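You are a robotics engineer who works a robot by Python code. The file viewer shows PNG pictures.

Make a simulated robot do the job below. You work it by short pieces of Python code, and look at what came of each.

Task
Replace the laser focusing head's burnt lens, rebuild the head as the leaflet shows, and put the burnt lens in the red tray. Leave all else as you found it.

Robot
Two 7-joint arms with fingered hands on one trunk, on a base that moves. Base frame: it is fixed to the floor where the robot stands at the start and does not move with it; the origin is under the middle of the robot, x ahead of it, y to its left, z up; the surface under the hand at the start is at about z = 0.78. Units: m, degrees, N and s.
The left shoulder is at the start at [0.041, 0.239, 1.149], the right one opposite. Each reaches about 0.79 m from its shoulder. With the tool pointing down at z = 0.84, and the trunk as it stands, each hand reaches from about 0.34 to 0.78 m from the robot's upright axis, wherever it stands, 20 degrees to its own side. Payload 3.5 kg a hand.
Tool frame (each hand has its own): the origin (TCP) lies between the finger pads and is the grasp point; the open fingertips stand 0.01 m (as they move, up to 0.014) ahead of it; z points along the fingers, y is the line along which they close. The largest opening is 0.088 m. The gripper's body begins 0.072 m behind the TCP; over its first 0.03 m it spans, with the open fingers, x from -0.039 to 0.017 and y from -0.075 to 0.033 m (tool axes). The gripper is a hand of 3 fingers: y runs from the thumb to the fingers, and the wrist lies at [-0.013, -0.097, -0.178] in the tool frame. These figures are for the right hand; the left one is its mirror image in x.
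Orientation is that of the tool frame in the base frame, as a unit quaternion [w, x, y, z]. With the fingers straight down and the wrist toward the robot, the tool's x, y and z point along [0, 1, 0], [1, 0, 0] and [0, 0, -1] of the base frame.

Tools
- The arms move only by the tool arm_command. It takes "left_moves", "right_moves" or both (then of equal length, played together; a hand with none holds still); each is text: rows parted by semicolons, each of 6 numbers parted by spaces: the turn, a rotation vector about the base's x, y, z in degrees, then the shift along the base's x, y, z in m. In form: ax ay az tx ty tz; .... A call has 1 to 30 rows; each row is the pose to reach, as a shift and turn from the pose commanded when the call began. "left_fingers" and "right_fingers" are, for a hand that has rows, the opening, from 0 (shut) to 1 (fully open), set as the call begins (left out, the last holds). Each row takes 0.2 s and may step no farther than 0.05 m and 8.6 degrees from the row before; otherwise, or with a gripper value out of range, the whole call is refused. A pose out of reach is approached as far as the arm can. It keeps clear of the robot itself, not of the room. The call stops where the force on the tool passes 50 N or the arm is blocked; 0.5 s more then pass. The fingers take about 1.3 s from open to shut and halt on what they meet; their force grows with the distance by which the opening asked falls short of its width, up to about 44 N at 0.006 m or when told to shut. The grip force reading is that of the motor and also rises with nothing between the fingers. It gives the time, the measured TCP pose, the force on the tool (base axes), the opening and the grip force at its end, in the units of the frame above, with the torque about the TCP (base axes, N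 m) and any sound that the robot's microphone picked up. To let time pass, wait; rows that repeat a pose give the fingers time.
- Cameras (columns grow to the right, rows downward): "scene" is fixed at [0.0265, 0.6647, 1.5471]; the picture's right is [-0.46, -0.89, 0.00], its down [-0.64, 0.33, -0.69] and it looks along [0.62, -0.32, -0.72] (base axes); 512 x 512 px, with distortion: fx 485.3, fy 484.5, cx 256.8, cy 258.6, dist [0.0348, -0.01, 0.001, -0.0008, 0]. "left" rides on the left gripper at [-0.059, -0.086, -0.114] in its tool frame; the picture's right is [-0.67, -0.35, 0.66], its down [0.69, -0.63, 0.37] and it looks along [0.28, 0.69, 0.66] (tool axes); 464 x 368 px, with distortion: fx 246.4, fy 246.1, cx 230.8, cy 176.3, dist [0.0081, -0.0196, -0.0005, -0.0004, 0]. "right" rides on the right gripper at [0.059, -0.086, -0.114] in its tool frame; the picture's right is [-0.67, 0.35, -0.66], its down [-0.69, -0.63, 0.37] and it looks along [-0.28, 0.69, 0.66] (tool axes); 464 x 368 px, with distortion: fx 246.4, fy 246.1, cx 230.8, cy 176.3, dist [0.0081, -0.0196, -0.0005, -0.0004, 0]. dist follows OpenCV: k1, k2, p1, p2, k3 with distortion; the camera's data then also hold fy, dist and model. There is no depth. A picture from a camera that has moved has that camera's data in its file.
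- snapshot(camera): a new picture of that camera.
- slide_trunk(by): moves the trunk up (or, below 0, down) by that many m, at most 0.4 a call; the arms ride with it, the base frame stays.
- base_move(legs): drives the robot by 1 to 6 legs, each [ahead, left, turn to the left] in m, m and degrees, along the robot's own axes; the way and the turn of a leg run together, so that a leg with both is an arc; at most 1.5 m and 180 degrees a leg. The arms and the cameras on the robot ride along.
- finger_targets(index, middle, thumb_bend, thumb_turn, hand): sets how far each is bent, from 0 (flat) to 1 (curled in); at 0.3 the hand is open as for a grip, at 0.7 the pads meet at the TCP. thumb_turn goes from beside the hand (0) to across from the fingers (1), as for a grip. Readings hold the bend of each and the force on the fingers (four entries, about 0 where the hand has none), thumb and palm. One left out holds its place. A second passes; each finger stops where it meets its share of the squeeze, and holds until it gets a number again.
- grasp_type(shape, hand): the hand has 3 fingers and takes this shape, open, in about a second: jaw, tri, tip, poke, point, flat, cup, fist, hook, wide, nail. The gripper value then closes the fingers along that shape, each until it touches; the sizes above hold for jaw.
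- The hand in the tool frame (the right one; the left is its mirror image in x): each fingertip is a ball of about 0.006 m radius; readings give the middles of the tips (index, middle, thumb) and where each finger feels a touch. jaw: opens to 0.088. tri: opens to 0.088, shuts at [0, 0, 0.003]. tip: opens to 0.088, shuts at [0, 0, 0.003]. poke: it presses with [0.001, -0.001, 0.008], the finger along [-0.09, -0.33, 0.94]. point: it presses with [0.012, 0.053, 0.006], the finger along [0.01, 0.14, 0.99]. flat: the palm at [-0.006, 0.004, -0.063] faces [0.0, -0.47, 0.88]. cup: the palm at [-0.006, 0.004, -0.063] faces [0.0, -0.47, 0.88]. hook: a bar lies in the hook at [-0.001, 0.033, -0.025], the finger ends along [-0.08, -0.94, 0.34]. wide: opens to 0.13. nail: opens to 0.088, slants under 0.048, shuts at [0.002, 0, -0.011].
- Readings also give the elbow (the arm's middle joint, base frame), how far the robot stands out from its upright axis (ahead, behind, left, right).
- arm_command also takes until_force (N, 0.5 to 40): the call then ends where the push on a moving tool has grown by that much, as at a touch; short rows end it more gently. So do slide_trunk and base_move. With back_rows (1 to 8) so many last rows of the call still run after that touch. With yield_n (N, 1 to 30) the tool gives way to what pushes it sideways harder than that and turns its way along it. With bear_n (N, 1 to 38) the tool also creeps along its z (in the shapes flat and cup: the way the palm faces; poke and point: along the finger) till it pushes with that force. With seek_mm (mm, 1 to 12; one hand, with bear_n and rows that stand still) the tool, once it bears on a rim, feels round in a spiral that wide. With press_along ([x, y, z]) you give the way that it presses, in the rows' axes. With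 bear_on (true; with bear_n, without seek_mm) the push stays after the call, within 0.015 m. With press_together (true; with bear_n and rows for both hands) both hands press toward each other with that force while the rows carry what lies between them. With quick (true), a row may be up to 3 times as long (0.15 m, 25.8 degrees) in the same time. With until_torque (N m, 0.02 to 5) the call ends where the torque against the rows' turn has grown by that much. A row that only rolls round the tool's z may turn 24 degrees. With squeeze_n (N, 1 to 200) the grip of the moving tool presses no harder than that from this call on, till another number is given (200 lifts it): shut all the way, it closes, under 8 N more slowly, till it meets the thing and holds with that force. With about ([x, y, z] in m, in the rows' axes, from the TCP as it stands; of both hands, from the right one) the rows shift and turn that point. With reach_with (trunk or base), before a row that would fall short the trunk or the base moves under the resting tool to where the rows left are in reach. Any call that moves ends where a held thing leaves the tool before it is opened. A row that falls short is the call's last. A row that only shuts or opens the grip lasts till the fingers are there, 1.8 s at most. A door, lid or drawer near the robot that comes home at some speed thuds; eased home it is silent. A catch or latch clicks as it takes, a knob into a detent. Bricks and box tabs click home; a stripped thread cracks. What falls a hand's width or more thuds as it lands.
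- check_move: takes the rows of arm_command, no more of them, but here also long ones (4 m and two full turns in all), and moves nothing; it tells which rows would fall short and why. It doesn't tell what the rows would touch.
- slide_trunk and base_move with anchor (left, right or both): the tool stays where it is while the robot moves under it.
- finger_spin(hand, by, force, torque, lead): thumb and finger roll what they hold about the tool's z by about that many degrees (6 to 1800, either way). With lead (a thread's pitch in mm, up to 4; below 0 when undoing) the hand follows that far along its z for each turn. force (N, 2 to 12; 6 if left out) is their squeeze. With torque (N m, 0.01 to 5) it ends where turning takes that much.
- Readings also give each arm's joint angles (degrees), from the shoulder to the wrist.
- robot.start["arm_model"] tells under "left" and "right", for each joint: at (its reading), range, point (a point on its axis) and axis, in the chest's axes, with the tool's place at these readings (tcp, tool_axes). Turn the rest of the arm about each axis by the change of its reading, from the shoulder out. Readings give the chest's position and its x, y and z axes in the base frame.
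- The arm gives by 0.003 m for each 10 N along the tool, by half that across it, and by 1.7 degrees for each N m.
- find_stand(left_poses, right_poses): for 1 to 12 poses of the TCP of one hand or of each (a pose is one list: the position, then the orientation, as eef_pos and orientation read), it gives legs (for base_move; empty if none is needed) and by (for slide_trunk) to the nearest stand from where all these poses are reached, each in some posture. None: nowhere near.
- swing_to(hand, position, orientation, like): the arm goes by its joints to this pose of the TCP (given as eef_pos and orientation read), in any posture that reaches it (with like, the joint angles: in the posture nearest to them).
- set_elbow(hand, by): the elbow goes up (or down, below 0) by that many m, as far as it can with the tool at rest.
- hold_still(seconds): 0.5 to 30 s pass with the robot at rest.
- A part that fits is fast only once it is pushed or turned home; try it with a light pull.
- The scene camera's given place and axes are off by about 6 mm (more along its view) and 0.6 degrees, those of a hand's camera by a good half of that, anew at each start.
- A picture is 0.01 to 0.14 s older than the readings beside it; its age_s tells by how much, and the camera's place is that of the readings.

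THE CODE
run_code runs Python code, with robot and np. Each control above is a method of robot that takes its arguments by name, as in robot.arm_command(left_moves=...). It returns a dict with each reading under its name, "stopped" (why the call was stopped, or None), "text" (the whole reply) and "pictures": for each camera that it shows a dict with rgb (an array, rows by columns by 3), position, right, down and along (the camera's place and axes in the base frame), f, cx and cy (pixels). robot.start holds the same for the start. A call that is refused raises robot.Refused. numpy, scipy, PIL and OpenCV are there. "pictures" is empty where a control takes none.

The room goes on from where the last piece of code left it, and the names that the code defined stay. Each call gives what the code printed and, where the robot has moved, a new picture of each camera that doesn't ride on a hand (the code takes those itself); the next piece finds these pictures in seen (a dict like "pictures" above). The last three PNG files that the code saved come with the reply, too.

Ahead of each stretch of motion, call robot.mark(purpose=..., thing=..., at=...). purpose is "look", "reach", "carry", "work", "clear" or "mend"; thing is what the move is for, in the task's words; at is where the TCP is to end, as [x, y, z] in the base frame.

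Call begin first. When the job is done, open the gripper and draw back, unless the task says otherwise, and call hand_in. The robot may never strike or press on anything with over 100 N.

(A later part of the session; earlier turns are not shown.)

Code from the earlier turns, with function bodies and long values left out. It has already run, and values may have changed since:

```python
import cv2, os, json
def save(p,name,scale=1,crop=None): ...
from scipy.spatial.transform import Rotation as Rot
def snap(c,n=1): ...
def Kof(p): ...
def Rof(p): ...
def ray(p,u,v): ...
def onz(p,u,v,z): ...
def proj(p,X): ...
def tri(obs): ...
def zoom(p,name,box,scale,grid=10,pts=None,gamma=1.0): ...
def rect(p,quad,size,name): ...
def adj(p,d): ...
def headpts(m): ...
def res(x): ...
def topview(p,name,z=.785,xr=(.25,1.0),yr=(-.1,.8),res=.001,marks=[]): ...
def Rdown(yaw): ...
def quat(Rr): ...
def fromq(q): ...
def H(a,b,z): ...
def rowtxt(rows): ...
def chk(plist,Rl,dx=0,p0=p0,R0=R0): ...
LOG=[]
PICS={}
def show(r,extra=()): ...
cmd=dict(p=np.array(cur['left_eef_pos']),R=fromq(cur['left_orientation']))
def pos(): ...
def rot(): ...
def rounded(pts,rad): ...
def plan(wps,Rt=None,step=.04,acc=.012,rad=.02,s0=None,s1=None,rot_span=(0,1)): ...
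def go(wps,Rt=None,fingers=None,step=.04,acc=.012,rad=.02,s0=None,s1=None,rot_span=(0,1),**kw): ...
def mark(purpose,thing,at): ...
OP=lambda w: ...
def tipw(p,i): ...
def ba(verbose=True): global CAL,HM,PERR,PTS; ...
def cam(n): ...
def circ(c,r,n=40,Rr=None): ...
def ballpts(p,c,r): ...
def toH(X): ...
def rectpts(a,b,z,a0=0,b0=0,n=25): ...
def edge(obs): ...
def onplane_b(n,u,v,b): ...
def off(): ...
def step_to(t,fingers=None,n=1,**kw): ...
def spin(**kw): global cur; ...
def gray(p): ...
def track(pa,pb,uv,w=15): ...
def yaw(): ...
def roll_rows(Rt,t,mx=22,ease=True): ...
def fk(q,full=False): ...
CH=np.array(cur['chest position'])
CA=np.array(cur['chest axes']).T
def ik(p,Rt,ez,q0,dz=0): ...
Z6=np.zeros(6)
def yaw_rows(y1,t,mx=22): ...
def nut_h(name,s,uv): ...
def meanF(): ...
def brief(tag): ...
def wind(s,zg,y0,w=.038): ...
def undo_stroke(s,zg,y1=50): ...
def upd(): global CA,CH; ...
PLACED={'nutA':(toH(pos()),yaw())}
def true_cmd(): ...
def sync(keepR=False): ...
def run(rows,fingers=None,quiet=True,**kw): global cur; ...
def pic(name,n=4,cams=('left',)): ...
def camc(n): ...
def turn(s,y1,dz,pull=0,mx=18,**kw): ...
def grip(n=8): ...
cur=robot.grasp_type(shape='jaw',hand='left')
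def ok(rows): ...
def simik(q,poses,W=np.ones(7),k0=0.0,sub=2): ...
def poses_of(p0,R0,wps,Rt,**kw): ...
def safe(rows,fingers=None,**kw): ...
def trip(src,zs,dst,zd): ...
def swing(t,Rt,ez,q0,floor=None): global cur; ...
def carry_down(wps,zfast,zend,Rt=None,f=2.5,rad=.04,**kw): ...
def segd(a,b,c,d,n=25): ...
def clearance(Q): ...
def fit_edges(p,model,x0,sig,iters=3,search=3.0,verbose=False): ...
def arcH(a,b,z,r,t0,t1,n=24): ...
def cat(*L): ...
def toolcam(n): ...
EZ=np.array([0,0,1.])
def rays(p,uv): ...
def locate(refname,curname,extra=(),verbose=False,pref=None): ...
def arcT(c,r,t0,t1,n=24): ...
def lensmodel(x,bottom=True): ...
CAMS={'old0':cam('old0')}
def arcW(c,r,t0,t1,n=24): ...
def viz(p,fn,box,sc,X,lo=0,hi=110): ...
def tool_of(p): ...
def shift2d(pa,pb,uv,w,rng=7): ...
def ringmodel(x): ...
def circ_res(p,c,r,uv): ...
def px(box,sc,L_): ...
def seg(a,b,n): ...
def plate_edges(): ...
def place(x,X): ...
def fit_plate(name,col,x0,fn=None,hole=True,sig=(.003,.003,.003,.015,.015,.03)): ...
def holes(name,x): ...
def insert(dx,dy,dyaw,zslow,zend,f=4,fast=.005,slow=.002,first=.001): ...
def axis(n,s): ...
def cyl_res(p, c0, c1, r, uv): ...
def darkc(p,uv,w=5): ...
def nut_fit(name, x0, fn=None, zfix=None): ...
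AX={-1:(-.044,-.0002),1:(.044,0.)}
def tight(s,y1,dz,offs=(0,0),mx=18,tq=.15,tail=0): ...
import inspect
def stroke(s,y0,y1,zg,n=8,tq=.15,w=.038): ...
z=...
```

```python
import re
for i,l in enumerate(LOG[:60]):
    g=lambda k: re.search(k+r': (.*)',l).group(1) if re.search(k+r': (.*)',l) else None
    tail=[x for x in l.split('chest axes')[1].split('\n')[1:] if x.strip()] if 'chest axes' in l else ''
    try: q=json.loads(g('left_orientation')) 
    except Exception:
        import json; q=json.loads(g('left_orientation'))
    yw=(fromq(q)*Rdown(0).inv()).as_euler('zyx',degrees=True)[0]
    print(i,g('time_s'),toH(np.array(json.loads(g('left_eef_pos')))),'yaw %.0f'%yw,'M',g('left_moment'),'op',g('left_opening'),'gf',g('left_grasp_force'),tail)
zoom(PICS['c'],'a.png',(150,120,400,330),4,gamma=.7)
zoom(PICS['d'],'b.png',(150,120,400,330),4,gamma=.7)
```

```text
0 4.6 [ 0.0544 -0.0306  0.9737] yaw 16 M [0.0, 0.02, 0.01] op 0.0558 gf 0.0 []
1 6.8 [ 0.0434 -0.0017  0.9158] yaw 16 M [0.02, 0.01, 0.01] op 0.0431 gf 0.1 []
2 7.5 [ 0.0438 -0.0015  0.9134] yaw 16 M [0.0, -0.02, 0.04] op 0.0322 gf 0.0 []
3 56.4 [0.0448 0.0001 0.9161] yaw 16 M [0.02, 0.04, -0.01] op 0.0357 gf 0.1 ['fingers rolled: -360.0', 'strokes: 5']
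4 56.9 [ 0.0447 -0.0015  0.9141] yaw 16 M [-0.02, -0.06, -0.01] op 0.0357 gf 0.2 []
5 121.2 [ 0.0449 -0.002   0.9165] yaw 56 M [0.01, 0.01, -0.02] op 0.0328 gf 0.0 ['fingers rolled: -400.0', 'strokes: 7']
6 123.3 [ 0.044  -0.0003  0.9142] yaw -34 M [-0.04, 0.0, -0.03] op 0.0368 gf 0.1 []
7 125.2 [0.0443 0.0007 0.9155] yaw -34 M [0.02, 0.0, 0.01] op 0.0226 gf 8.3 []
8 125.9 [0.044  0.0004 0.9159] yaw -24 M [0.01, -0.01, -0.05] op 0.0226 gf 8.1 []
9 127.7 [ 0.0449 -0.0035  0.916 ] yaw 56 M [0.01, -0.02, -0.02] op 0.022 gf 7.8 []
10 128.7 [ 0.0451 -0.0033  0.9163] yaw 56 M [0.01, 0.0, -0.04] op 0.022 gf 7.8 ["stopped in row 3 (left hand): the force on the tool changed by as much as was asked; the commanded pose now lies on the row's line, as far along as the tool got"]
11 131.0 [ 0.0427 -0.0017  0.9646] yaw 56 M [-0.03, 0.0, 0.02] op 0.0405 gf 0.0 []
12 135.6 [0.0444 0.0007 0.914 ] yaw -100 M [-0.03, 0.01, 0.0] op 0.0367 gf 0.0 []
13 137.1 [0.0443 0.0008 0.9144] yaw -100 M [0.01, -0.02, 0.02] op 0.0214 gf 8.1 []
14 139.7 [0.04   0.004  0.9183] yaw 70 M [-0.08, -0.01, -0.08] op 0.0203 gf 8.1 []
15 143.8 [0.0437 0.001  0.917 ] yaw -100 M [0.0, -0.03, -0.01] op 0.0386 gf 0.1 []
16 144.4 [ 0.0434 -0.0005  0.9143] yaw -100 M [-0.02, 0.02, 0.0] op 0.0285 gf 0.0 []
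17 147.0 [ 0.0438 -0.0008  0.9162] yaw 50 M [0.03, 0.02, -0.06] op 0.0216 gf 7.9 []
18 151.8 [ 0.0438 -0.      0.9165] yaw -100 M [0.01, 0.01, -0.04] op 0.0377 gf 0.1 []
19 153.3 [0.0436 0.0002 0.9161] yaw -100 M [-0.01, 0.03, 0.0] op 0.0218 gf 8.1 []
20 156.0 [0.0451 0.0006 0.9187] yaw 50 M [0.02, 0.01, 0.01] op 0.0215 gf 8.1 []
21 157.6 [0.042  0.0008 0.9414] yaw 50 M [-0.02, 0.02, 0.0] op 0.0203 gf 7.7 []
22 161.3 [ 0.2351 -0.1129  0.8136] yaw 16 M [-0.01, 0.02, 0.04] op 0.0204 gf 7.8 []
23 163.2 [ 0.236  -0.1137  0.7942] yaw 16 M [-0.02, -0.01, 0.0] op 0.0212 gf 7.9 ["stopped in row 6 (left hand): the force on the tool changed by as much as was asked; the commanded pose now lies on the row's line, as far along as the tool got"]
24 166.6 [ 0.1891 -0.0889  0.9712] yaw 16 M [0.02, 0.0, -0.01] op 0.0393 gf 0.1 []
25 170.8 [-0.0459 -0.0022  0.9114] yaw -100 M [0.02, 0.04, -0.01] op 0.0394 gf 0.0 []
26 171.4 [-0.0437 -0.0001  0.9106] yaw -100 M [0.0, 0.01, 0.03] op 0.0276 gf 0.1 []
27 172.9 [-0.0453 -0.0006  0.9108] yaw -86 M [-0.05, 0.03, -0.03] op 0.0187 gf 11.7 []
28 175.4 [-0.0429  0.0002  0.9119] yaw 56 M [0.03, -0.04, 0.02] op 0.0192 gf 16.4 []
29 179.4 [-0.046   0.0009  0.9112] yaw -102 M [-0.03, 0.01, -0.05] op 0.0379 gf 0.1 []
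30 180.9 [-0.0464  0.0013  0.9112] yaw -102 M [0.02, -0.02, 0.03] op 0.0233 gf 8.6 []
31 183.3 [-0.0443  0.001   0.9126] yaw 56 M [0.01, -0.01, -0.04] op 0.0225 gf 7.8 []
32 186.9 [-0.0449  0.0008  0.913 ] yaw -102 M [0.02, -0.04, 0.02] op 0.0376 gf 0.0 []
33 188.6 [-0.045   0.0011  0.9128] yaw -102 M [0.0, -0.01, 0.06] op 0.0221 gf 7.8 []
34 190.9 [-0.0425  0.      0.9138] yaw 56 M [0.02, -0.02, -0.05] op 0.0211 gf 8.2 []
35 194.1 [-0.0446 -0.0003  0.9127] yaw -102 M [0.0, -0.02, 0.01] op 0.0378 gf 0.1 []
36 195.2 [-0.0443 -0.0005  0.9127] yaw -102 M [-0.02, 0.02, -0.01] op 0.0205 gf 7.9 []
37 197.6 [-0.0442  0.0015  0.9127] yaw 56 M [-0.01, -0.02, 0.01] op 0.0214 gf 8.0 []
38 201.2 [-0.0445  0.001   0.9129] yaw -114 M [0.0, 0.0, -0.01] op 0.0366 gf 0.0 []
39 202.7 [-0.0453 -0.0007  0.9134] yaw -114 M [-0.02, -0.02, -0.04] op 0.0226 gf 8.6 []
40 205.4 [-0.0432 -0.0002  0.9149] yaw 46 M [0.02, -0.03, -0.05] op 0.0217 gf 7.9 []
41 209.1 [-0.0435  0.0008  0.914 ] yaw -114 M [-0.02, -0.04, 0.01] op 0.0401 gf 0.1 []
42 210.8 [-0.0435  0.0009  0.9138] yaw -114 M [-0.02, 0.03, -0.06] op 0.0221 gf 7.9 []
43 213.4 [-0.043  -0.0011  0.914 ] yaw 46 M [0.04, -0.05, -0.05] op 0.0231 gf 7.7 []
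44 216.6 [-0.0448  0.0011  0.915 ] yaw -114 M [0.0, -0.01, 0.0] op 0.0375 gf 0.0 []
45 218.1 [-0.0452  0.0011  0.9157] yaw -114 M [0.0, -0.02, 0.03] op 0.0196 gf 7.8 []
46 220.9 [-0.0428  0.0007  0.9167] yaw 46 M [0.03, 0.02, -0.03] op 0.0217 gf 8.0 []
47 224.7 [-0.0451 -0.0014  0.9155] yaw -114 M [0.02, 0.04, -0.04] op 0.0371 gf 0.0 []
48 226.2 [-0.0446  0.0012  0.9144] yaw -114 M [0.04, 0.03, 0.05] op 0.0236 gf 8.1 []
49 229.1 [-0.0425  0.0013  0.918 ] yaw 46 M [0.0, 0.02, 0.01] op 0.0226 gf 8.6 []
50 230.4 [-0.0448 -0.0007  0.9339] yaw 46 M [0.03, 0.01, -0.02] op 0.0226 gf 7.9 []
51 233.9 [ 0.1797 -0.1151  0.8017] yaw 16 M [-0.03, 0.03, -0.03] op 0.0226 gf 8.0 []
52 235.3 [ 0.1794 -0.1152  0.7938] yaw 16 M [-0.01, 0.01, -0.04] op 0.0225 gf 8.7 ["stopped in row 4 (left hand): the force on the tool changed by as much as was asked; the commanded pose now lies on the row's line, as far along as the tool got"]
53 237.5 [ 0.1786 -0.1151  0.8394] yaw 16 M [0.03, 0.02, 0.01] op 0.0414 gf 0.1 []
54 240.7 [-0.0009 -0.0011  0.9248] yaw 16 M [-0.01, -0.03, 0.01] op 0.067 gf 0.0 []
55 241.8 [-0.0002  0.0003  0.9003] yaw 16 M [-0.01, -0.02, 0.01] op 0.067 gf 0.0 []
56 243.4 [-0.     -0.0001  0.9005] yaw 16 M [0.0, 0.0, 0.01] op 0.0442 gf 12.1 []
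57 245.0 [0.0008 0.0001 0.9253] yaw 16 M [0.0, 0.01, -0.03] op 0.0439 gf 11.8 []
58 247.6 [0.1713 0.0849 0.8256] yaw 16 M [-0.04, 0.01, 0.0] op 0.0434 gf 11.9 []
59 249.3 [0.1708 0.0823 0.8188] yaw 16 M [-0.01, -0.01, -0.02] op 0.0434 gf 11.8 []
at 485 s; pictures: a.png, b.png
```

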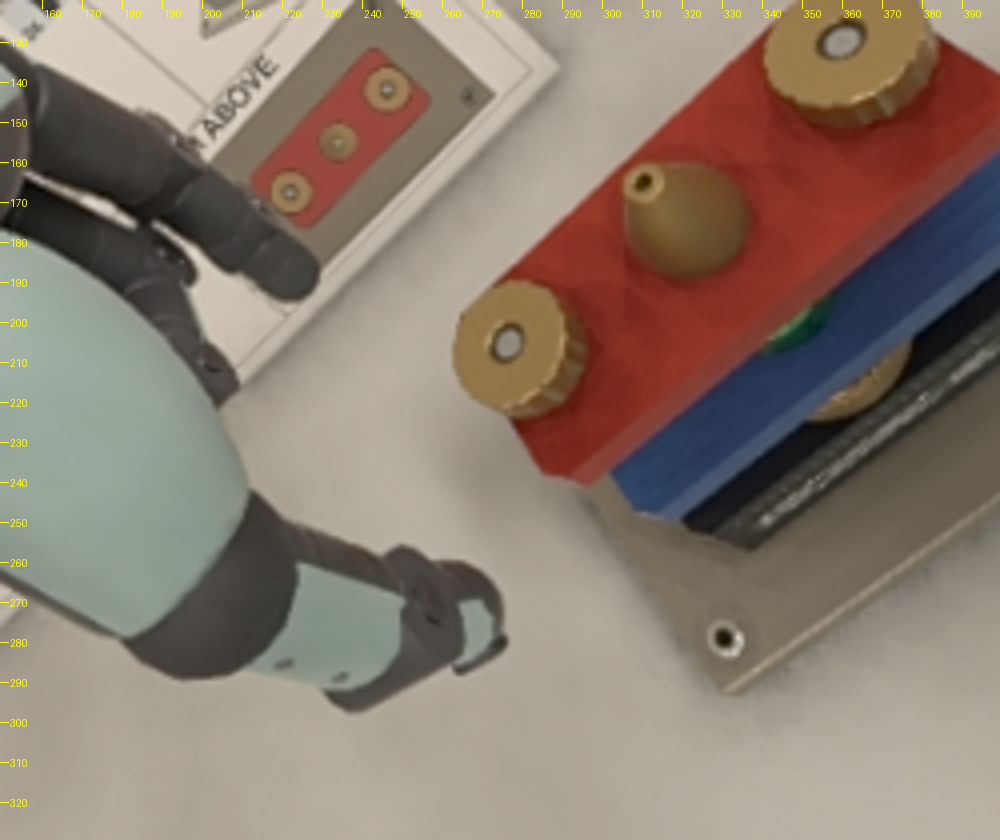

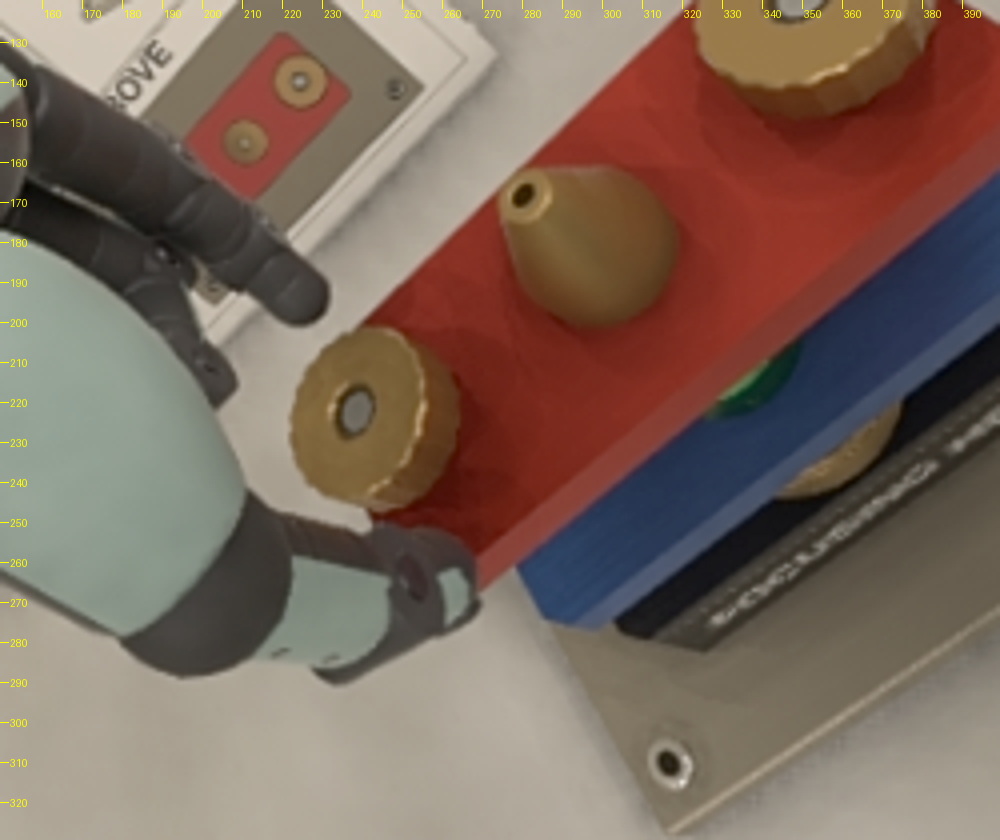

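```python
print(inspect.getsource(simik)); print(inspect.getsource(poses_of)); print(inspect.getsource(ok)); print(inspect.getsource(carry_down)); print(PLACED['nutA'], toH(PLACED['nutA']) if np.ndim(PLACED['nutA'])==1 else '')
sc=PICS['tB7_scene']
zoom(sc,'a.png',(225,375,275,425),14,pts=proj(cam('tB7_scene') if False else sc,circ(H(.236,-.114,.794),.014)))
```

```text
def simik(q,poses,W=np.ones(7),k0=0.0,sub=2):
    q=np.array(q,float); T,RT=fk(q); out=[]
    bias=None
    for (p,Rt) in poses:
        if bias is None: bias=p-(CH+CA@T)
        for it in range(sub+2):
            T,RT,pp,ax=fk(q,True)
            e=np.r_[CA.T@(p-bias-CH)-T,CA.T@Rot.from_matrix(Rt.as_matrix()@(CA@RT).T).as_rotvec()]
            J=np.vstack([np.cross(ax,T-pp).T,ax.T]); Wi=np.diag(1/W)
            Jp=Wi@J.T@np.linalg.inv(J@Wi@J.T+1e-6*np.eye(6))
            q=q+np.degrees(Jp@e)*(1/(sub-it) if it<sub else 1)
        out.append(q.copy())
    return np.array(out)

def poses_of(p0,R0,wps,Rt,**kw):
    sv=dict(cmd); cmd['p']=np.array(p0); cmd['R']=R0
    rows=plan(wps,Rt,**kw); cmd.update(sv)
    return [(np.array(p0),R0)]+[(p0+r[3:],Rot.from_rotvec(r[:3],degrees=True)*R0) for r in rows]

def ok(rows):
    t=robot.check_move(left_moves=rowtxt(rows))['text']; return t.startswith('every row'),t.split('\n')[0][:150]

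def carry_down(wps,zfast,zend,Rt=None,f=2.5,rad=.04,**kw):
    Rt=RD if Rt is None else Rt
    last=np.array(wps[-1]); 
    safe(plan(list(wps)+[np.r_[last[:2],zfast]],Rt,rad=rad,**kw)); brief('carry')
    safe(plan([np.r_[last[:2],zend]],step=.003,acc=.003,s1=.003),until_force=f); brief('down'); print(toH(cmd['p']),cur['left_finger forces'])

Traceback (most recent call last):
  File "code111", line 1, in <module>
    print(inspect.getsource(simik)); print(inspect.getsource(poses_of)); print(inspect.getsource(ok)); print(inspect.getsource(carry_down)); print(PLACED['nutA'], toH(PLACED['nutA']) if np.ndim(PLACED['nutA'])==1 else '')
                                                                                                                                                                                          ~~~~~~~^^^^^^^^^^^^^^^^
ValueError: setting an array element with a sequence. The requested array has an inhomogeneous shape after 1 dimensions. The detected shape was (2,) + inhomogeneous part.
at 485 s; pictures: none, as the robot has not moved
```

```python
print(PLACED['nutA'],PLACED.get('nutB'))
sc=PICS['tB7_scene']
zoom(sc,'a.png',(225,375,275,425),14,pts=proj(sc,circ(H(.236,-.114,.794),.014)))
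q0=np.array(cur['left_joint angles'])
PA=H(.236,-.114,.792)
for yg in (16,30,46):
  for wps in ([H(-.044,0,.95),H(.12,-.06,.95),H(.236,-.114,.83),PA+EZ*.012],[H(-.044,0,.95),H(.075,-.045,.95),H(.236,-.114,.82),PA+EZ*.012]):
    P=poses_of(cmd['p'],cmd['R'],wps,Rdown(yg),rad=.03,rot_span=(.04,.97))
    Q=simik(q0,P); 
    P2=poses_of(PA,Rdown(yg),[PA+EZ*.03,H(.10,-.045,.942),H(.044,0,.942),H(.044,0,.9285)],Rdown(46),rad=.02)
    Q2=simik(Q[-1],P2)
    P3=[(H(.044,0,.914),Rdown(y)) for y in np.linspace(46,-114,12)]
    Q3=simik(Q2[-1],P3)
    print(yg,len(P),'park',Q[-1].round(),'max',Q.max(0).round(),'min',Q.min(0).round()); print('    post',Q2[-1].round(),'max',Q2.max(0).round(),'min',Q2.min(0).round(),' end',Q3[-1].round(), Q3.max(0).round(),Q3.min(0).round())
print([j['range'] for j in robot.start['arm_model']['left']['joints']] if 'joints' in robot.start['arm_model']['left'] else robot.start['arm_model']['left'])
```

```text
(array([ 0.236 , -0.1137,  0.7942]), np.float64(16.09964290644247)) (array([ 0.1799, -0.1149,  0.7944]), 16)
16 22 park [  88.  119. -141.  123.  159.   26.  -68.] max [ 88. 127. -28. 126. 186.  26. -42.] min [  17.   66. -141.   87.  147. -107.  -92.]
    post [ 90.  91. -93. 130. 205.  97. -96.] max [ 91. 124. -93. 141. 207.  97. -68.] min [  77.   91. -141.  123.  159.   26. -103.]  end [  88.   85.  -95.   87.  293.   94. -315.] [ 90. 106. -93. 132. 303.  97. -96.] [  85.   85.  -97.   87.  205.   34. -315.]
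16 22 park [  70.  117. -125.  124.  154.   27.  -60.] max [ 70. 123. -29. 127. 178.  27. -42.] min [  16.   66. -125.   87.  146. -107.  -85.]
    post [  80.   91.  -81.  130.  203.  101. -100.] max [ 80. 123. -80. 141. 208. 101. -60.] min [  64.   91. -125.  124.  154.   27. -103.]  end [  80.   85.  -83.   87.  288.   97. -314.] [  80.  106.  -80.  132.  300.  101. -100.] [  74.   85.  -84.   87.  203.   35. -314.]
30 24 park [ 39. 115. -94. 128. 163.  41. -60.] max [ 58. 128. -29. 131. 174.  41. -41.] min [  18.   66.  -94.   87.  145. -107.  -74.]
    post [  64.   89.  -62.  130.  198.  108. -107.] max [ 64. 121. -59. 141. 208. 108. -60.] min [  39.   89.  -94.  128.  163.   41. -108.]  end [  67.   83.  -65.   86.  279.  103. -312.] [  67.  105.  -58.  132.  294.  108. -107.] [  53.   83.  -65.   86.  198.   37. -312.]
30 24 park [ 20. 115. -74. 128. 163.  41. -57.] max [ 58. 125. -29. 131. 165.  41. -40.] min [  17.   66.  -74.   87.  144. -107.  -64.]
    post [  49.   84.  -44.  129.  191.  116. -116.] max [ 49. 122. -36. 140. 210. 116. -57.] min [  20.   84.  -74.  128.  163.   40. -117.]  end [  57.   80.  -48.   86.  269.  111. -312.] [  57.  102.  -30.  131.  282.  116. -116.] [  27.   80.  -48.   86.  191.   43. -312.]
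46 26 park [  8. 112. -58. 130. 176.  55. -61.] max [ 58. 130. -29. 134. 177.  55. -39.] min [   8.   66.  -59.   87.  143. -108.  -61.]
    post [  46.   83.  -39.  129.  189.  119. -120.] max [ 46. 120. -26. 140. 207. 120. -60.] min [   8.   83.  -58.  129.  176.   53. -120.]  end [  54.   78.  -44.   86.  266.  113. -312.] [  54.   98.  -18.  131.  277.  119. -120.] [  18.   78.  -44.   86.  189.   48. -312.]
46 26 park [-16. 113. -34. 129. 176.  55. -59.] max [ 58. 129. -29. 133. 177.  55. -38.] min [ -16.   66.  -45.   87.  142. -108.  -59.]
    post [-33. 152.  18. 124. 233.  55. -66.] max [-13. 152.  18. 138. 234.  57. -51.] min [-33. 113. -36. 124. 176.  51. -69.]  end [ -56.  153.   20.   76.  210.  -88. -110.] [-24. 153.  20. 126. 233.  55. -66.] [ -56.  140.   -2.   76.  210.  -88. -110.]
{'at': [-36.7, 68.48, 66.04, 134.01, 114.04, -93.84, 45.77], 'range': [[-66.0, 170.0], [-23.0, 147.0], [-147.0, 147.0], [2.0, 144.0], [-164.0, 164.0], [-164.0, 164.0], [-172.0, 172.0]], 'point': [[0.0375, 0.1709, 0.0013], [0.0256, 0.2372, 0.0051], [-0.0081, 0.3179, -0.0172], [-0.0652, 0.5193, -0.0554], [0.0153, 0.5195, -0.0031], [0.1706, 0.4614, 0.0982], [0.2097, 0.4616, 0.0595]], 'axis': [[0.0008, -0.9548, -0.2972], [0.8029, 0.1778, -0.569], [0.3734, -0.894, 0.2475], [0.5451, -0.0045, -0.8384], [-0.7993, 0.2989, -0.5213], [-0.7921, -0.6035, -0.091], [-0.7102, -0.0027, 0.704]], 'slides': [False, False, False, False, False, False, False], 'tcp': [0.292, 0.4494, -0.0639], 'tool_axes': [[0.0001, 1.0, 0.004], [0.9897, -0.0007, 0.1435], [0.1435, 0.0039, -0.9896]]}
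at 485 s; pictures: a.png
```

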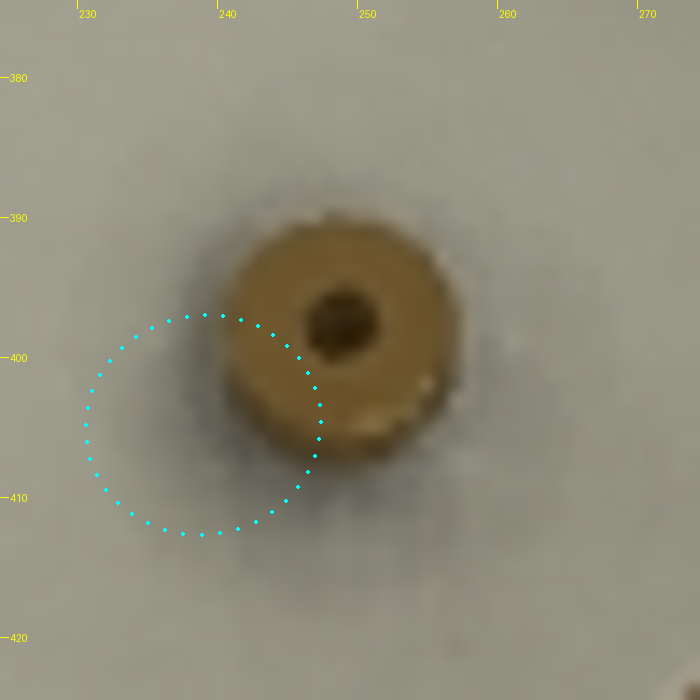

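```python
def path_rows(wps,y1,n,nrot,rad=.03,p0=None,R0=None,prof=None):
    p0=cmd['p'] if p0 is None else p0; R0=cmd['R'] if R0 is None else R0
    Q=rounded([p0]+list(wps),rad); s=np.r_[0,np.cumsum(np.linalg.norm(np.diff(Q,axis=0),axis=1))]
    y0=(R0*Rdown(0).inv()).as_euler('zyx',degrees=True)[0]
    v=np.array(prof,float); fr=np.cumsum(v)/v.sum()
    w=np.array([min(22,8+8*i,5+6*(nrot-1-i)) for i in range(nrot)]+[0]*(len(v)-nrot),float); fa=np.cumsum(w)/w.sum()
    rows=[np.r_[0,0,(y1-y0)*a,np.array([np.interp(t*s[-1],s,Q[:,k]) for k in range(3)])-p0] for t,a in zip(fr,fa)]
    return rows
def sim_rows(q,p0,R0,rows): return simik(q,[(p0,R0)]+[(p0+r[3:],Rot.from_rotvec(r[:3],degrees=True)*R0) for r in rows],sub=3)
def elbow_of(q):
    T,RT,pp,ax=fk(q,True); return CH+CA@pp[3]
for yg in (16,30,40):
  for nrot in (9,11):
    prof=[0.2,2,5,7,8,10,14,20,28,36,42,42,42,42,40,34,26,16,7]
    wps=[H(-.044,0,.953),H(.10,-.055,.953),H(.236,-.114,.85),PA+EZ*.014]
    rows=path_rows(wps,yg,0,nrot,prof=prof)
    Q=sim_rows(q0,cmd['p'],cmd['R'],rows)
    print(yg,nrot,'maxstep',np.linalg.norm(np.diff(np.array(rows)[:,3:],axis=0),axis=1).max().round(3),'park',Q[-1].round(),'elbow',elbow_of(Q[-1]),'max',Q.max(0).round(),'min',Q.min(0).round())
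    P2=poses_of(PA,Rdown(yg),[PA+EZ*.03,H(.10,-.045,.942),H(.044,0,.942),H(.044,0,.9285)],Rdown(46),rad=.02)
    Q2=simik(Q[-1],P2)
    P3=[(H(.044,0,.914),Rdown(y)) for y in np.linspace(46,-114,12)]
    Q3=simik(Q2[-1],P3)
    print('    post',Q2[-1].round(),'max',Q2.max(0).round(),'min',Q2.min(0).round(),'\n    end',Q3[-1].round(), Q3.max(0).round(),Q3.min(0).round())
```

```text
16 9 maxstep 0.04 park [  48.  116. -104.  125.  -15.  -28.  139.] elbow [0.1649 0.5246 1.2439] max [ 56. 127. -39. 140. 149. -24. 139.] min [  36.   66. -104.   87.  -15. -107.  -51.]
    post [  65.   89.  -63.  130.   87. -107.  142.] max [ 65. 123. -61. 141.  88. -28. 142.] min [  46.   89. -104.  125.  -15. -107.  116.] 
    end [  63.   82.  -58.   86.  163. -106.  -64.] [ 65. 105. -57. 132. 163. -37. 142.] [  54.   82.  -63.   86.   73. -107.  -64.]
16 11 maxstep 0.04 park [  47.  116. -103.  125.  -15.  -28.  140.] elbow [0.1654 0.5245 1.2442] max [ 56. 127. -39. 140. 149. -24. 140.] min [  34.   66. -103.   87.  -15. -107.  -51.]
    post [  64.   89.  -61.  130.   87. -108.  142.] max [ 64. 123. -60. 141.  88. -28. 142.] min [  45.   89. -103.  125.  -15. -108.  116.] 
    end [  62.   82.  -57.   86.  162. -107.  -64.] [ 64. 105. -55. 132. 162. -38. 142.] [  53.   82.  -61.   86.   73. -108.  -64.]
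30 9 maxstep 0.04 park [ 32. 115. -86. 129.   5. -41. 142.] elbow [0.1754 0.5252 1.242 ] max [ 57. 125. -39. 142. 149. -38. 142.] min [  32.   66.  -86.   87.    5. -107.  -51.]
    post [  58.   88.  -54.  130.   88. -111.  141.] max [ 58. 122. -52. 141.  89. -40. 142.] min [  32.   88.  -86.  129.    5. -111.  125.] 
    end [  57.   80.  -49.   86.  161. -110.  -60.] [ 58. 105. -46. 131. 161. -39. 141.] [  44.   80.  -54.   86.   74. -111.  -60.]
30 11 maxstep 0.04 park [ 31. 115. -85. 129.   5. -41. 142.] elbow [0.1758 0.5251 1.2422] max [ 56. 125. -39. 142. 149. -38. 142.] min [  31.   66.  -85.   87.    5. -107.  -51.]
    post [  57.   87.  -53.  130.   88. -112.  141.] max [ 57. 122. -50. 141.  89. -40. 142.] min [  31.   87.  -85.  129.    5. -112.  125.] 
    end [  57.   80.  -48.   86.  161. -111.  -59.] [ 57. 104. -44. 131. 161. -39. 141.] [  42.   80.  -53.   86.   75. -112.  -59.]
40 9 maxstep 0.04 park [ 29. 114. -81. 130.  17. -50. 145.] elbow [0.1802 0.5269 1.2365] max [ 62. 123. -39. 142. 149. -48. 145.] min [  29.   66.  -81.   87.   17. -116.  -51.]
    post [  57.   87.  -53.  130.   88. -111.  141.] max [ 57. 120. -51. 141.  90. -49. 145.] min [  29.   87.  -81.  130.   17. -112.  130.] 
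    end [  57.   80.  -48.   86.  161. -111.  -60.] [ 57. 104. -44. 131. 161. -39. 141.] [  43.   80.  -53.   86.   75. -111.  -60.]
40 11 maxstep 0.04 park [ 27. 114. -79. 130.  17. -50. 145.] elbow [0.1804 0.5268 1.2367] max [ 56. 123. -39. 142. 149. -47. 145.] min [  27.   66.  -79.   87.   17. -107.  -51.]
    post [  56.   87.  -52.  130.   88. -112.  141.] max [ 56. 120. -49. 141.  90. -49. 145.] min [  27.   87.  -79.  130.   17. -112.  130.] 
    end [  56.   79.  -46.   86.  161. -112.  -59.] [ 56. 104. -42. 131. 161. -40. 141.] [  41.   79.  -52.   86.   75. -112.  -59.]
at 485 s; pictures: none, as the robot has not moved
```

```python
prof=[1,3,5,7,8,10,14,20,28,36,42,42,42,42,40,34,26,16,7]
rows=[Z6]+path_rows([H(-.044,0,.953),H(.10,-.055,.953),H(.236,-.114,.85),PA+EZ*.016],40,0,9,prof=prof)
print(ok(rows))
mark('reach','left knurled nut',PA)
safe(rows,fingers=OP(.041)); brief('reach')
pic('nutA1',4,('left','scene'))
c=nut_fit('nutA1',[.0,.0,.014],'b.png')
sc=cam('nutA1_scene'); zoom(PICS['nutA1_scene'],'a.png',(240,215,350,335),8)
zoom(PICS['nutA1'],'c.png',(0,0,464,368),2)
```

```text
(True, 'every row is in reach')
Traceback (most recent call last):
  File "code114", line 5, in <module>
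    safe(rows,fingers=OP(.041)); brief('reach')
    ~~~~^^^^^^^^^^^^^^^^^^^^^^^
  File "code47", line 5, in safe
    return run(rows,fingers,**kw)
  File "code39", line 8, in run
    cur=robot.arm_command(left_moves=rowtxt(rows),**kw); LOG.append(cur['text'])
Refused: row 3 steps farther than a row can; nothing moved
at 485 s; pictures: scene
```

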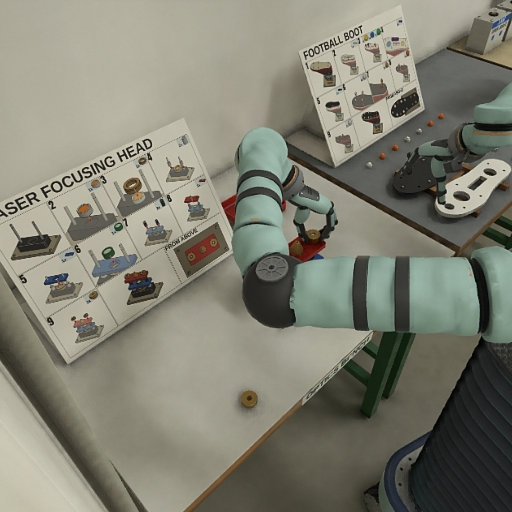

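```python
def path_rows(wps,y1,prof,w,rad=.03,p0=None,R0=None):
    p0=cmd['p'] if p0 is None else p0; R0=cmd['R'] if R0 is None else R0
    Q=rounded([p0]+list(wps),rad); s=np.r_[0,np.cumsum(np.linalg.norm(np.diff(Q,axis=0),axis=1))]
    y0=(R0*Rdown(0).inv()).as_euler('zyx',degrees=True)[0]
    v=np.array(prof,float); fr=np.cumsum(v)/v.sum()
    w=np.array(list(w)+[0]*(len(v)-len(w)),float); fa=np.cumsum(w)/w.sum()
    return [np.r_[0,0,(y1-y0)*a,np.array([np.interp(t*s[-1],s,Q[:,k]) for k in range(3)])-p0] for t,a in zip(fr,fa)]
for yg,w in ((40,[6]+[8.4]*17+[5.2]),(30,[6]+[8.4]*16+[4])):
  for prof in ([2,3,4,4,5,5,6,7,9,12,16,21,27,33,38,40,40,40,38,32,24,15,6],[3,5,6,7,8,10,13,16,20,24,28,32,36,38,38,38,36,30,22,14,6]):
    rows=path_rows([H(-.044,0,.953),H(.10,-.055,.953),H(.236,-.114,.85),PA+EZ*.016],yg,prof,w)
    Q=sim_rows(q0,cmd['p'],cmd['R'],rows); D=np.diff(np.array(rows),axis=0)
    print(yg,len(rows),'maxstep',np.linalg.norm(D[:,3:],axis=1).max().round(3),D[:,2].max().round(1),'park',Q[-1].round(),'max',Q.max(0).round(),'min',Q.min(0).round(),'dq',np.abs(np.diff(Q,axis=0)).max(0).round())
    P2=poses_of(PA,Rdown(yg),[PA+EZ*.03,H(.10,-.045,.942),H(.044,0,.942),H(.044,0,.9285)],Rdown(46),rad=.02)
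    Q2=simik(Q[-1],P2); print('    post',Q2[-1].round(),'max',Q2.max(0).round(),'min',Q2.min(0).round())
```

```text
40 23 maxstep 0.038 8.4 park [ 26. 114. -78. 130.  18. -50. 145.] max [ 56. 125. -39. 141. 149. -43. 145.] min [  26.   66.  -78.   87.   18. -107.  -51.] dq [ 3.  8.  7.  4. 10.  7. 13.]
    post [  55.   87.  -50.  130.   89. -113.  141.] max [ 55. 121. -47. 141.  90. -49. 145.] min [  26.   87.  -78.  130.   18. -113.  130.]
40 21 maxstep 0.035 8.4 park [  49.  114. -101.  130.   17.  -50.  143.] max [ 56. 127. -37. 137. 149. -20. 143.] min [  29.   66. -101.   87.   17. -107.  -51.] dq [ 7.  8. 13.  4. 19.  8. 21.]
    post [  74.   91.  -73.  130.   87. -104.  142.] max [ 75. 120. -72. 142.  88. -49. 143.] min [  49.   91. -101.  130.   17. -104.  128.]
30 23 maxstep 0.038 8.4 park [ 30. 115. -84. 129.   5. -41. 142.] max [ 56. 125. -39. 141. 149. -38. 142.] min [  30.   66.  -84.   87.    5. -107.  -51.] dq [ 3.  8.  7.  4. 13.  7. 13.]
    post [  55.   87.  -51.  130.   89. -113.  141.] max [ 56. 122. -48. 141.  90. -40. 142.] min [  30.   87.  -84.  129.    5. -113.  125.]
30 21 maxstep 0.035 8.4 park [  50.  116. -104.  129.    5.  -41.  139.] max [ 56. 127. -37. 137. 149. -20. 139.] min [  29.   66. -104.   87.    5. -107.  -51.] dq [ 7.  8. 13.  4. 19.  8. 21.]
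    post [  73.   91.  -72.  130.   87. -104.  142.] max [ 73. 122. -71. 142.  88. -40. 142.] min [  50.   91. -104.  129.    5. -104.  122.]
at 485 s; pictures: none, as the robot has not moved
```

```python
rows=[Z6]+path_rows([H(-.044,0,.953),H(.10,-.055,.953),H(.236,-.114,.85),PA+EZ*.016],40,[2,3,4,4,5,5,6,7,9,12,16,21,27,33,38,40,40,40,38,32,24,15,6],[6]+[8.4]*17+[5.2])
mark('reach','left knurled nut',PA)
safe(rows,fingers=OP(.041)); brief('reach')
pic('nutA1',4,('left','scene'))
c=nut_fit('nutA1',[.0,.0,.014],'b.png')
zoom(PICS['nutA1_scene'],'a.png',(240,215,350,335),8)
zoom(PICS['nutA1'],'c.png',(0,0,464,368),2)
```

```text
reach t=491.5 None H [ 0.2355 -0.1142  0.809 ] yaw 39.9 F [ 0.7 -0.3 -0.1] M [0.0, 0.03, -0.01] open 0.041 elbow z 1.2412 q [ 24 114 -76 131  18 -50 146] []
nutA1 hole px [250.6 225.9] centre in tool mm [-1.14  0.86 14.  ]
at 492 s; pictures: scene, b.png, a.png, c.png
```

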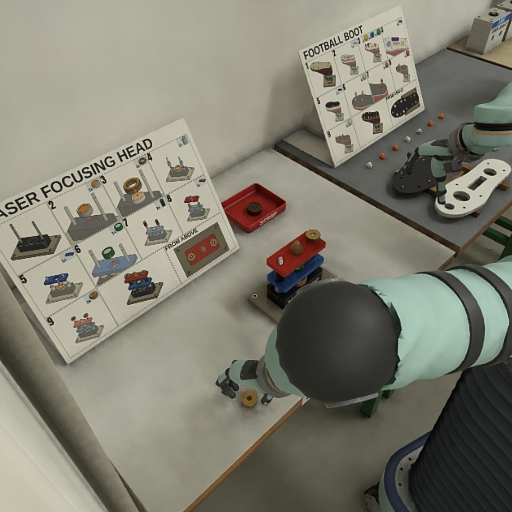

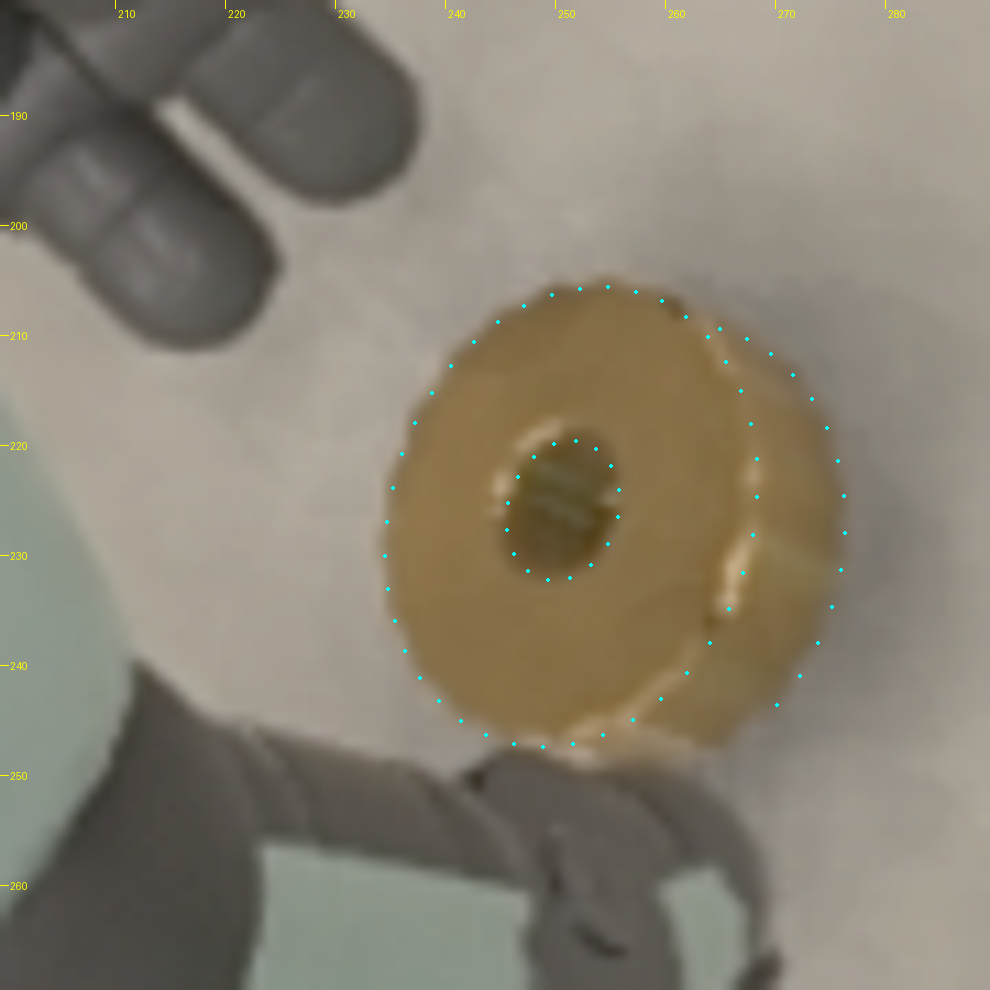

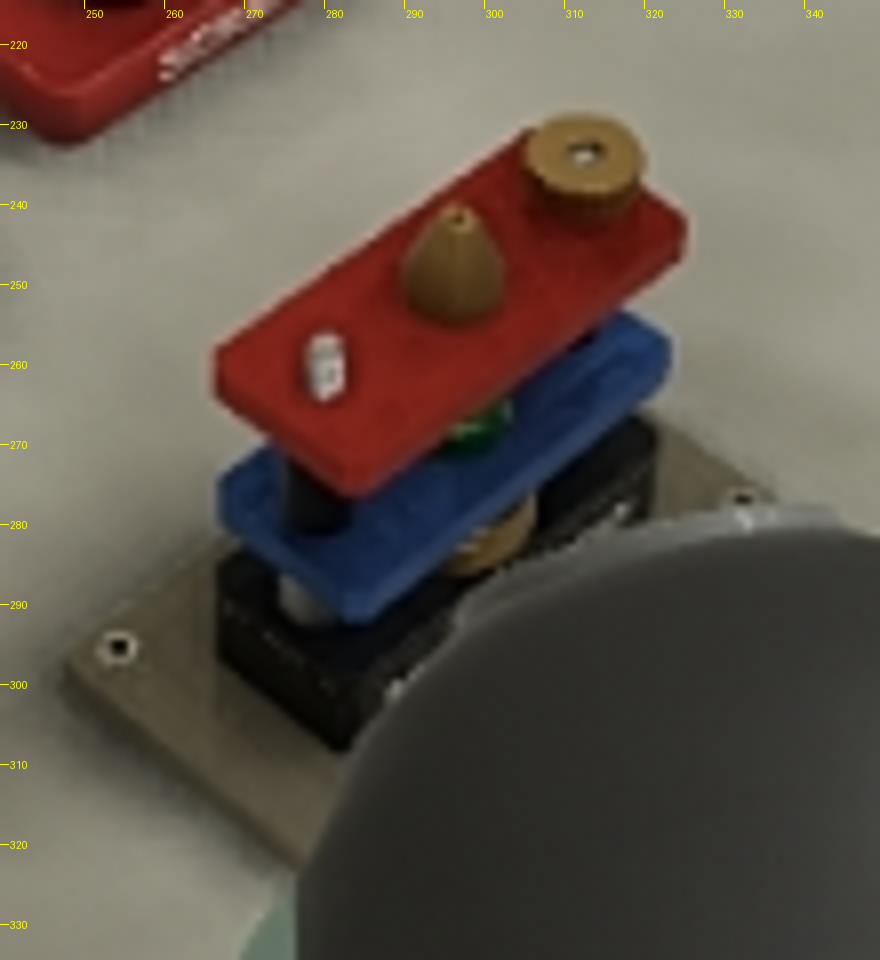

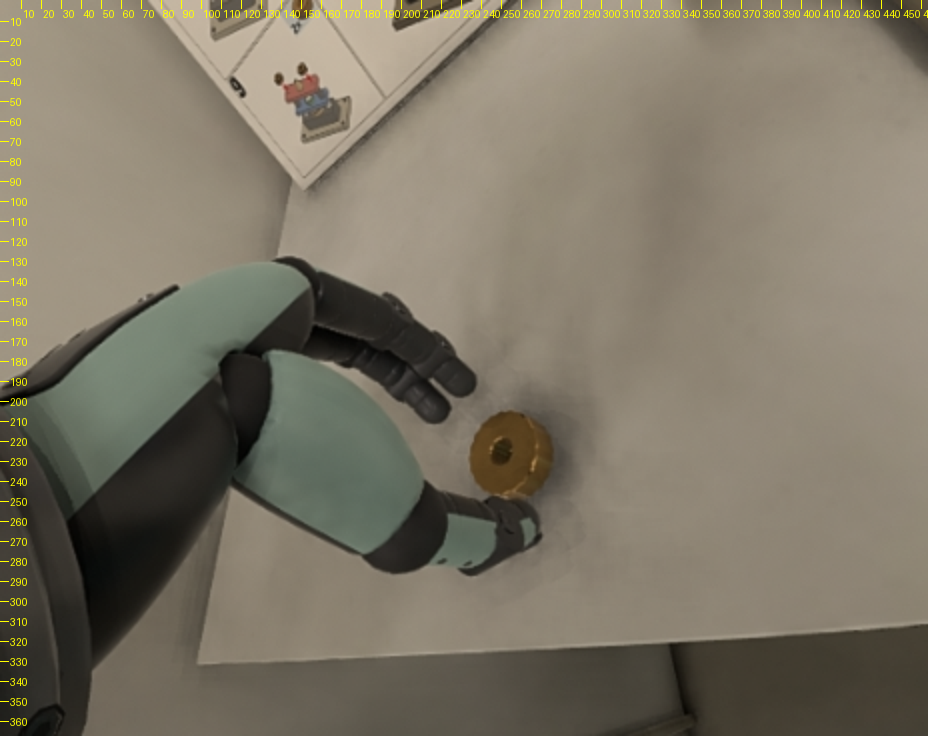

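```python
d=cmd['R'].apply([-.0017,.0014,0]); t=np.r_[(cmd['p']+d)[:2],.792]
rows=[np.r_[0,0,0,d*min(1,f*1.6)+EZ*(t[2]-cmd['p'][2])*f] for f in (.3,.75,1)]
safe(rows); brief('down'); grip(8); brief('grip'); print(cur['left_finger forces'])
pic('nutA2',4); nut_fit('nutA2',[.001,-.001,-.002],'b.png')
q=np.array(cur['left_joint angles'])
wps=[cmd['p']+EZ*.035,H(.11,-.048,.942),H(.044,0,.942),H(.044,0,.9285)]
Q=simik(q,poses_of(cmd['p'],cmd['R'],wps,Rdown(50),rad=.02)); print(Q[-1].round(),Q.max(0).round(),Q.min(0).round())
print(ok(plan(wps,Rdown(50),rad=.02)))
```

```text
down t=492.5 None H [ 0.2347 -0.1136  0.7922] yaw 40.1 F [-0.4 -0.9 -0.2] M [-0.02, 0.01, -0.01] open 0.041 elbow z 1.2241 q [ 24 111 -76 129  17 -51 146] []
grip t=493.8 None H [ 0.2347 -0.1136  0.7923] yaw 40.1 F [-0.13  0.11  0.08] M [-0.01, -0.02, -0.02] open 0.023 elbow z 1.2241 q [ 24 111 -76 129  17 -51 146] []
[2.0, 1.2, 0.1, 0.0, 3.7, 0.0]
nutA2 hole px [233.8 223.1] centre in tool mm [ 0.53 -0.4  -2.  ]
[  55.   84.  -53.  129.   89. -117.  148.] [ 56. 118. -49. 140.  90. -50. 148.] [  24.   84.  -76.  129.   17. -117.  134.]
(True, 'every row is in reach')
at 494 s; pictures: scene, b.png
```

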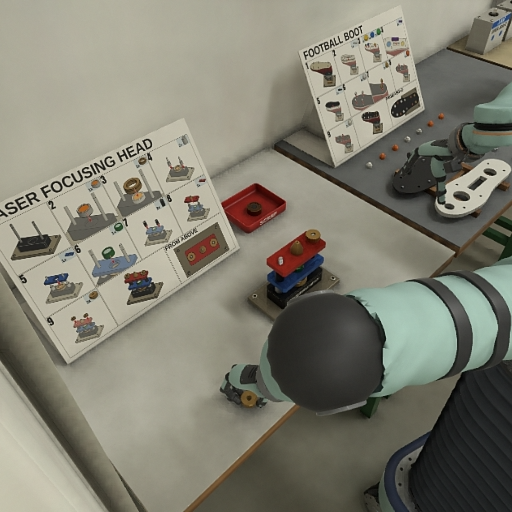

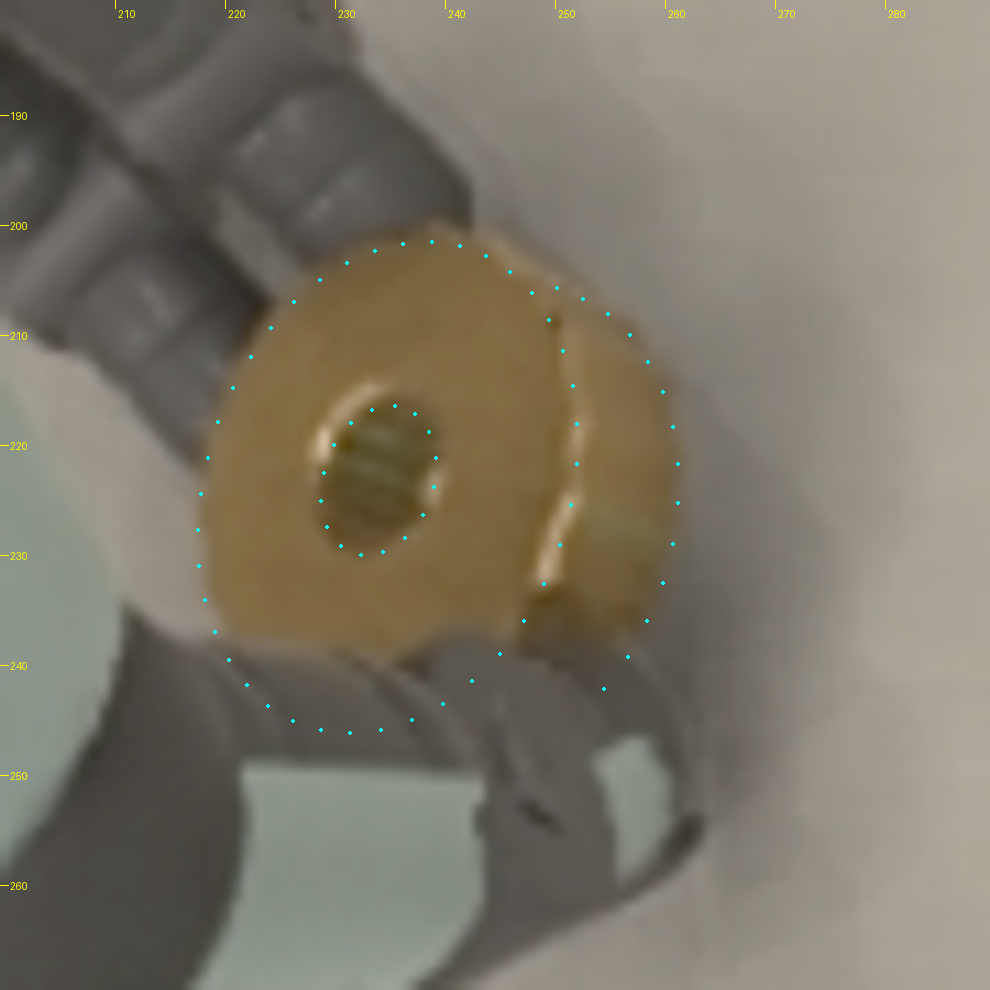

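```python
mark('carry','left knurled nut',H(.044,0,.915))
o=Rdown(50).apply([.0006,-.0003,0]); o[2]=0
wps=[cmd['p']+EZ*.035,H(.11,-.048,.942),H(.044,0,.942)-o,H(.044,0,.9285)-o]
rows=[np.r_[0,0,0,0,0,.0005]]+plan(wps,Rdown(50),rad=.02,s0=.006)
safe(rows); brief('carry'); print(cur['left_finger forces'],cur['left_grasp_force'])
pic('nutA3',4,('left','scene'))
cn=nut_fit('nutA3',[.001,-.001,-.002],'b.png')
for ref in ('red5','nutB3','nutB4'):
    try:
        tcp,cm=locate(ref,'nutA3',pref=CAMS[ref]); p_,R_=tool_of(cm); print('   nut centre H',toH(p_+R_.apply(cn)))
        if ref=='red5': CAMS['nutA3']=cm
    except Exception as e: print(ref,e)
cm=CAMS['nutA3']
zoom(PICS['nutA3'],'c.png',(180,140,360,290),6,gamma=.7,pts=proj(cm,np.vstack([circ(H(.044,.0004,.898),.004,16),circ(H(0,.0004,.923),.0035,12),circ(H(0,.0004,.898),.0135,24)])))
zoom(PICS['nutA3_scene'],'a.png',(240,215,350,335),8)
```

```text
carry t=496.7 None H [ 0.043  -0.0006  0.9276] yaw 50.0 F [-0.2 -0.5 -0.3] M [0.0, 0.0, -0.01] open 0.0195 elbow z 1.1514 q [  57   85  -55  129   88 -115  148] []
[4.5, 2.5, 0.0, 0.0, 6.6, 0.0] 7.6
nutA3 hole px [233.6 222.4] centre in tool mm [ 0.47  0.09 -2.  ]
locate nutA3 vs red5 n 3 tcp [ 0.0434 -0.0003  0.9278] read [ 0.043  -0.0006  0.9276] rot [-0.    0.04 -0.11] sd mm [0.48 0.49 0.5 ]
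   nut centre H [ 0.0443 -0.0001  0.9294]
locate nutA3 vs nutB3 n 2 tcp [ 0.0403 -0.0005  0.9265] read [ 0.043  -0.0006  0.9276] rot [-0.03 -0.06  0.53] sd mm [0.41 0.48 0.75]
   nut centre H [ 0.0411 -0.0003  0.928 ]
locate nutA3 vs nutB4 n 1 tcp [ 0.0416 -0.0007  0.9276] read [ 0.043  -0.0006  0.9276] rot [-0.05 -0.02 -0.07] sd mm [0.95 0.81 1.01]
   nut centre H [ 0.0425 -0.0005  0.9291]
at 497 s; pictures: scene, b.png, c.png, a.png
```

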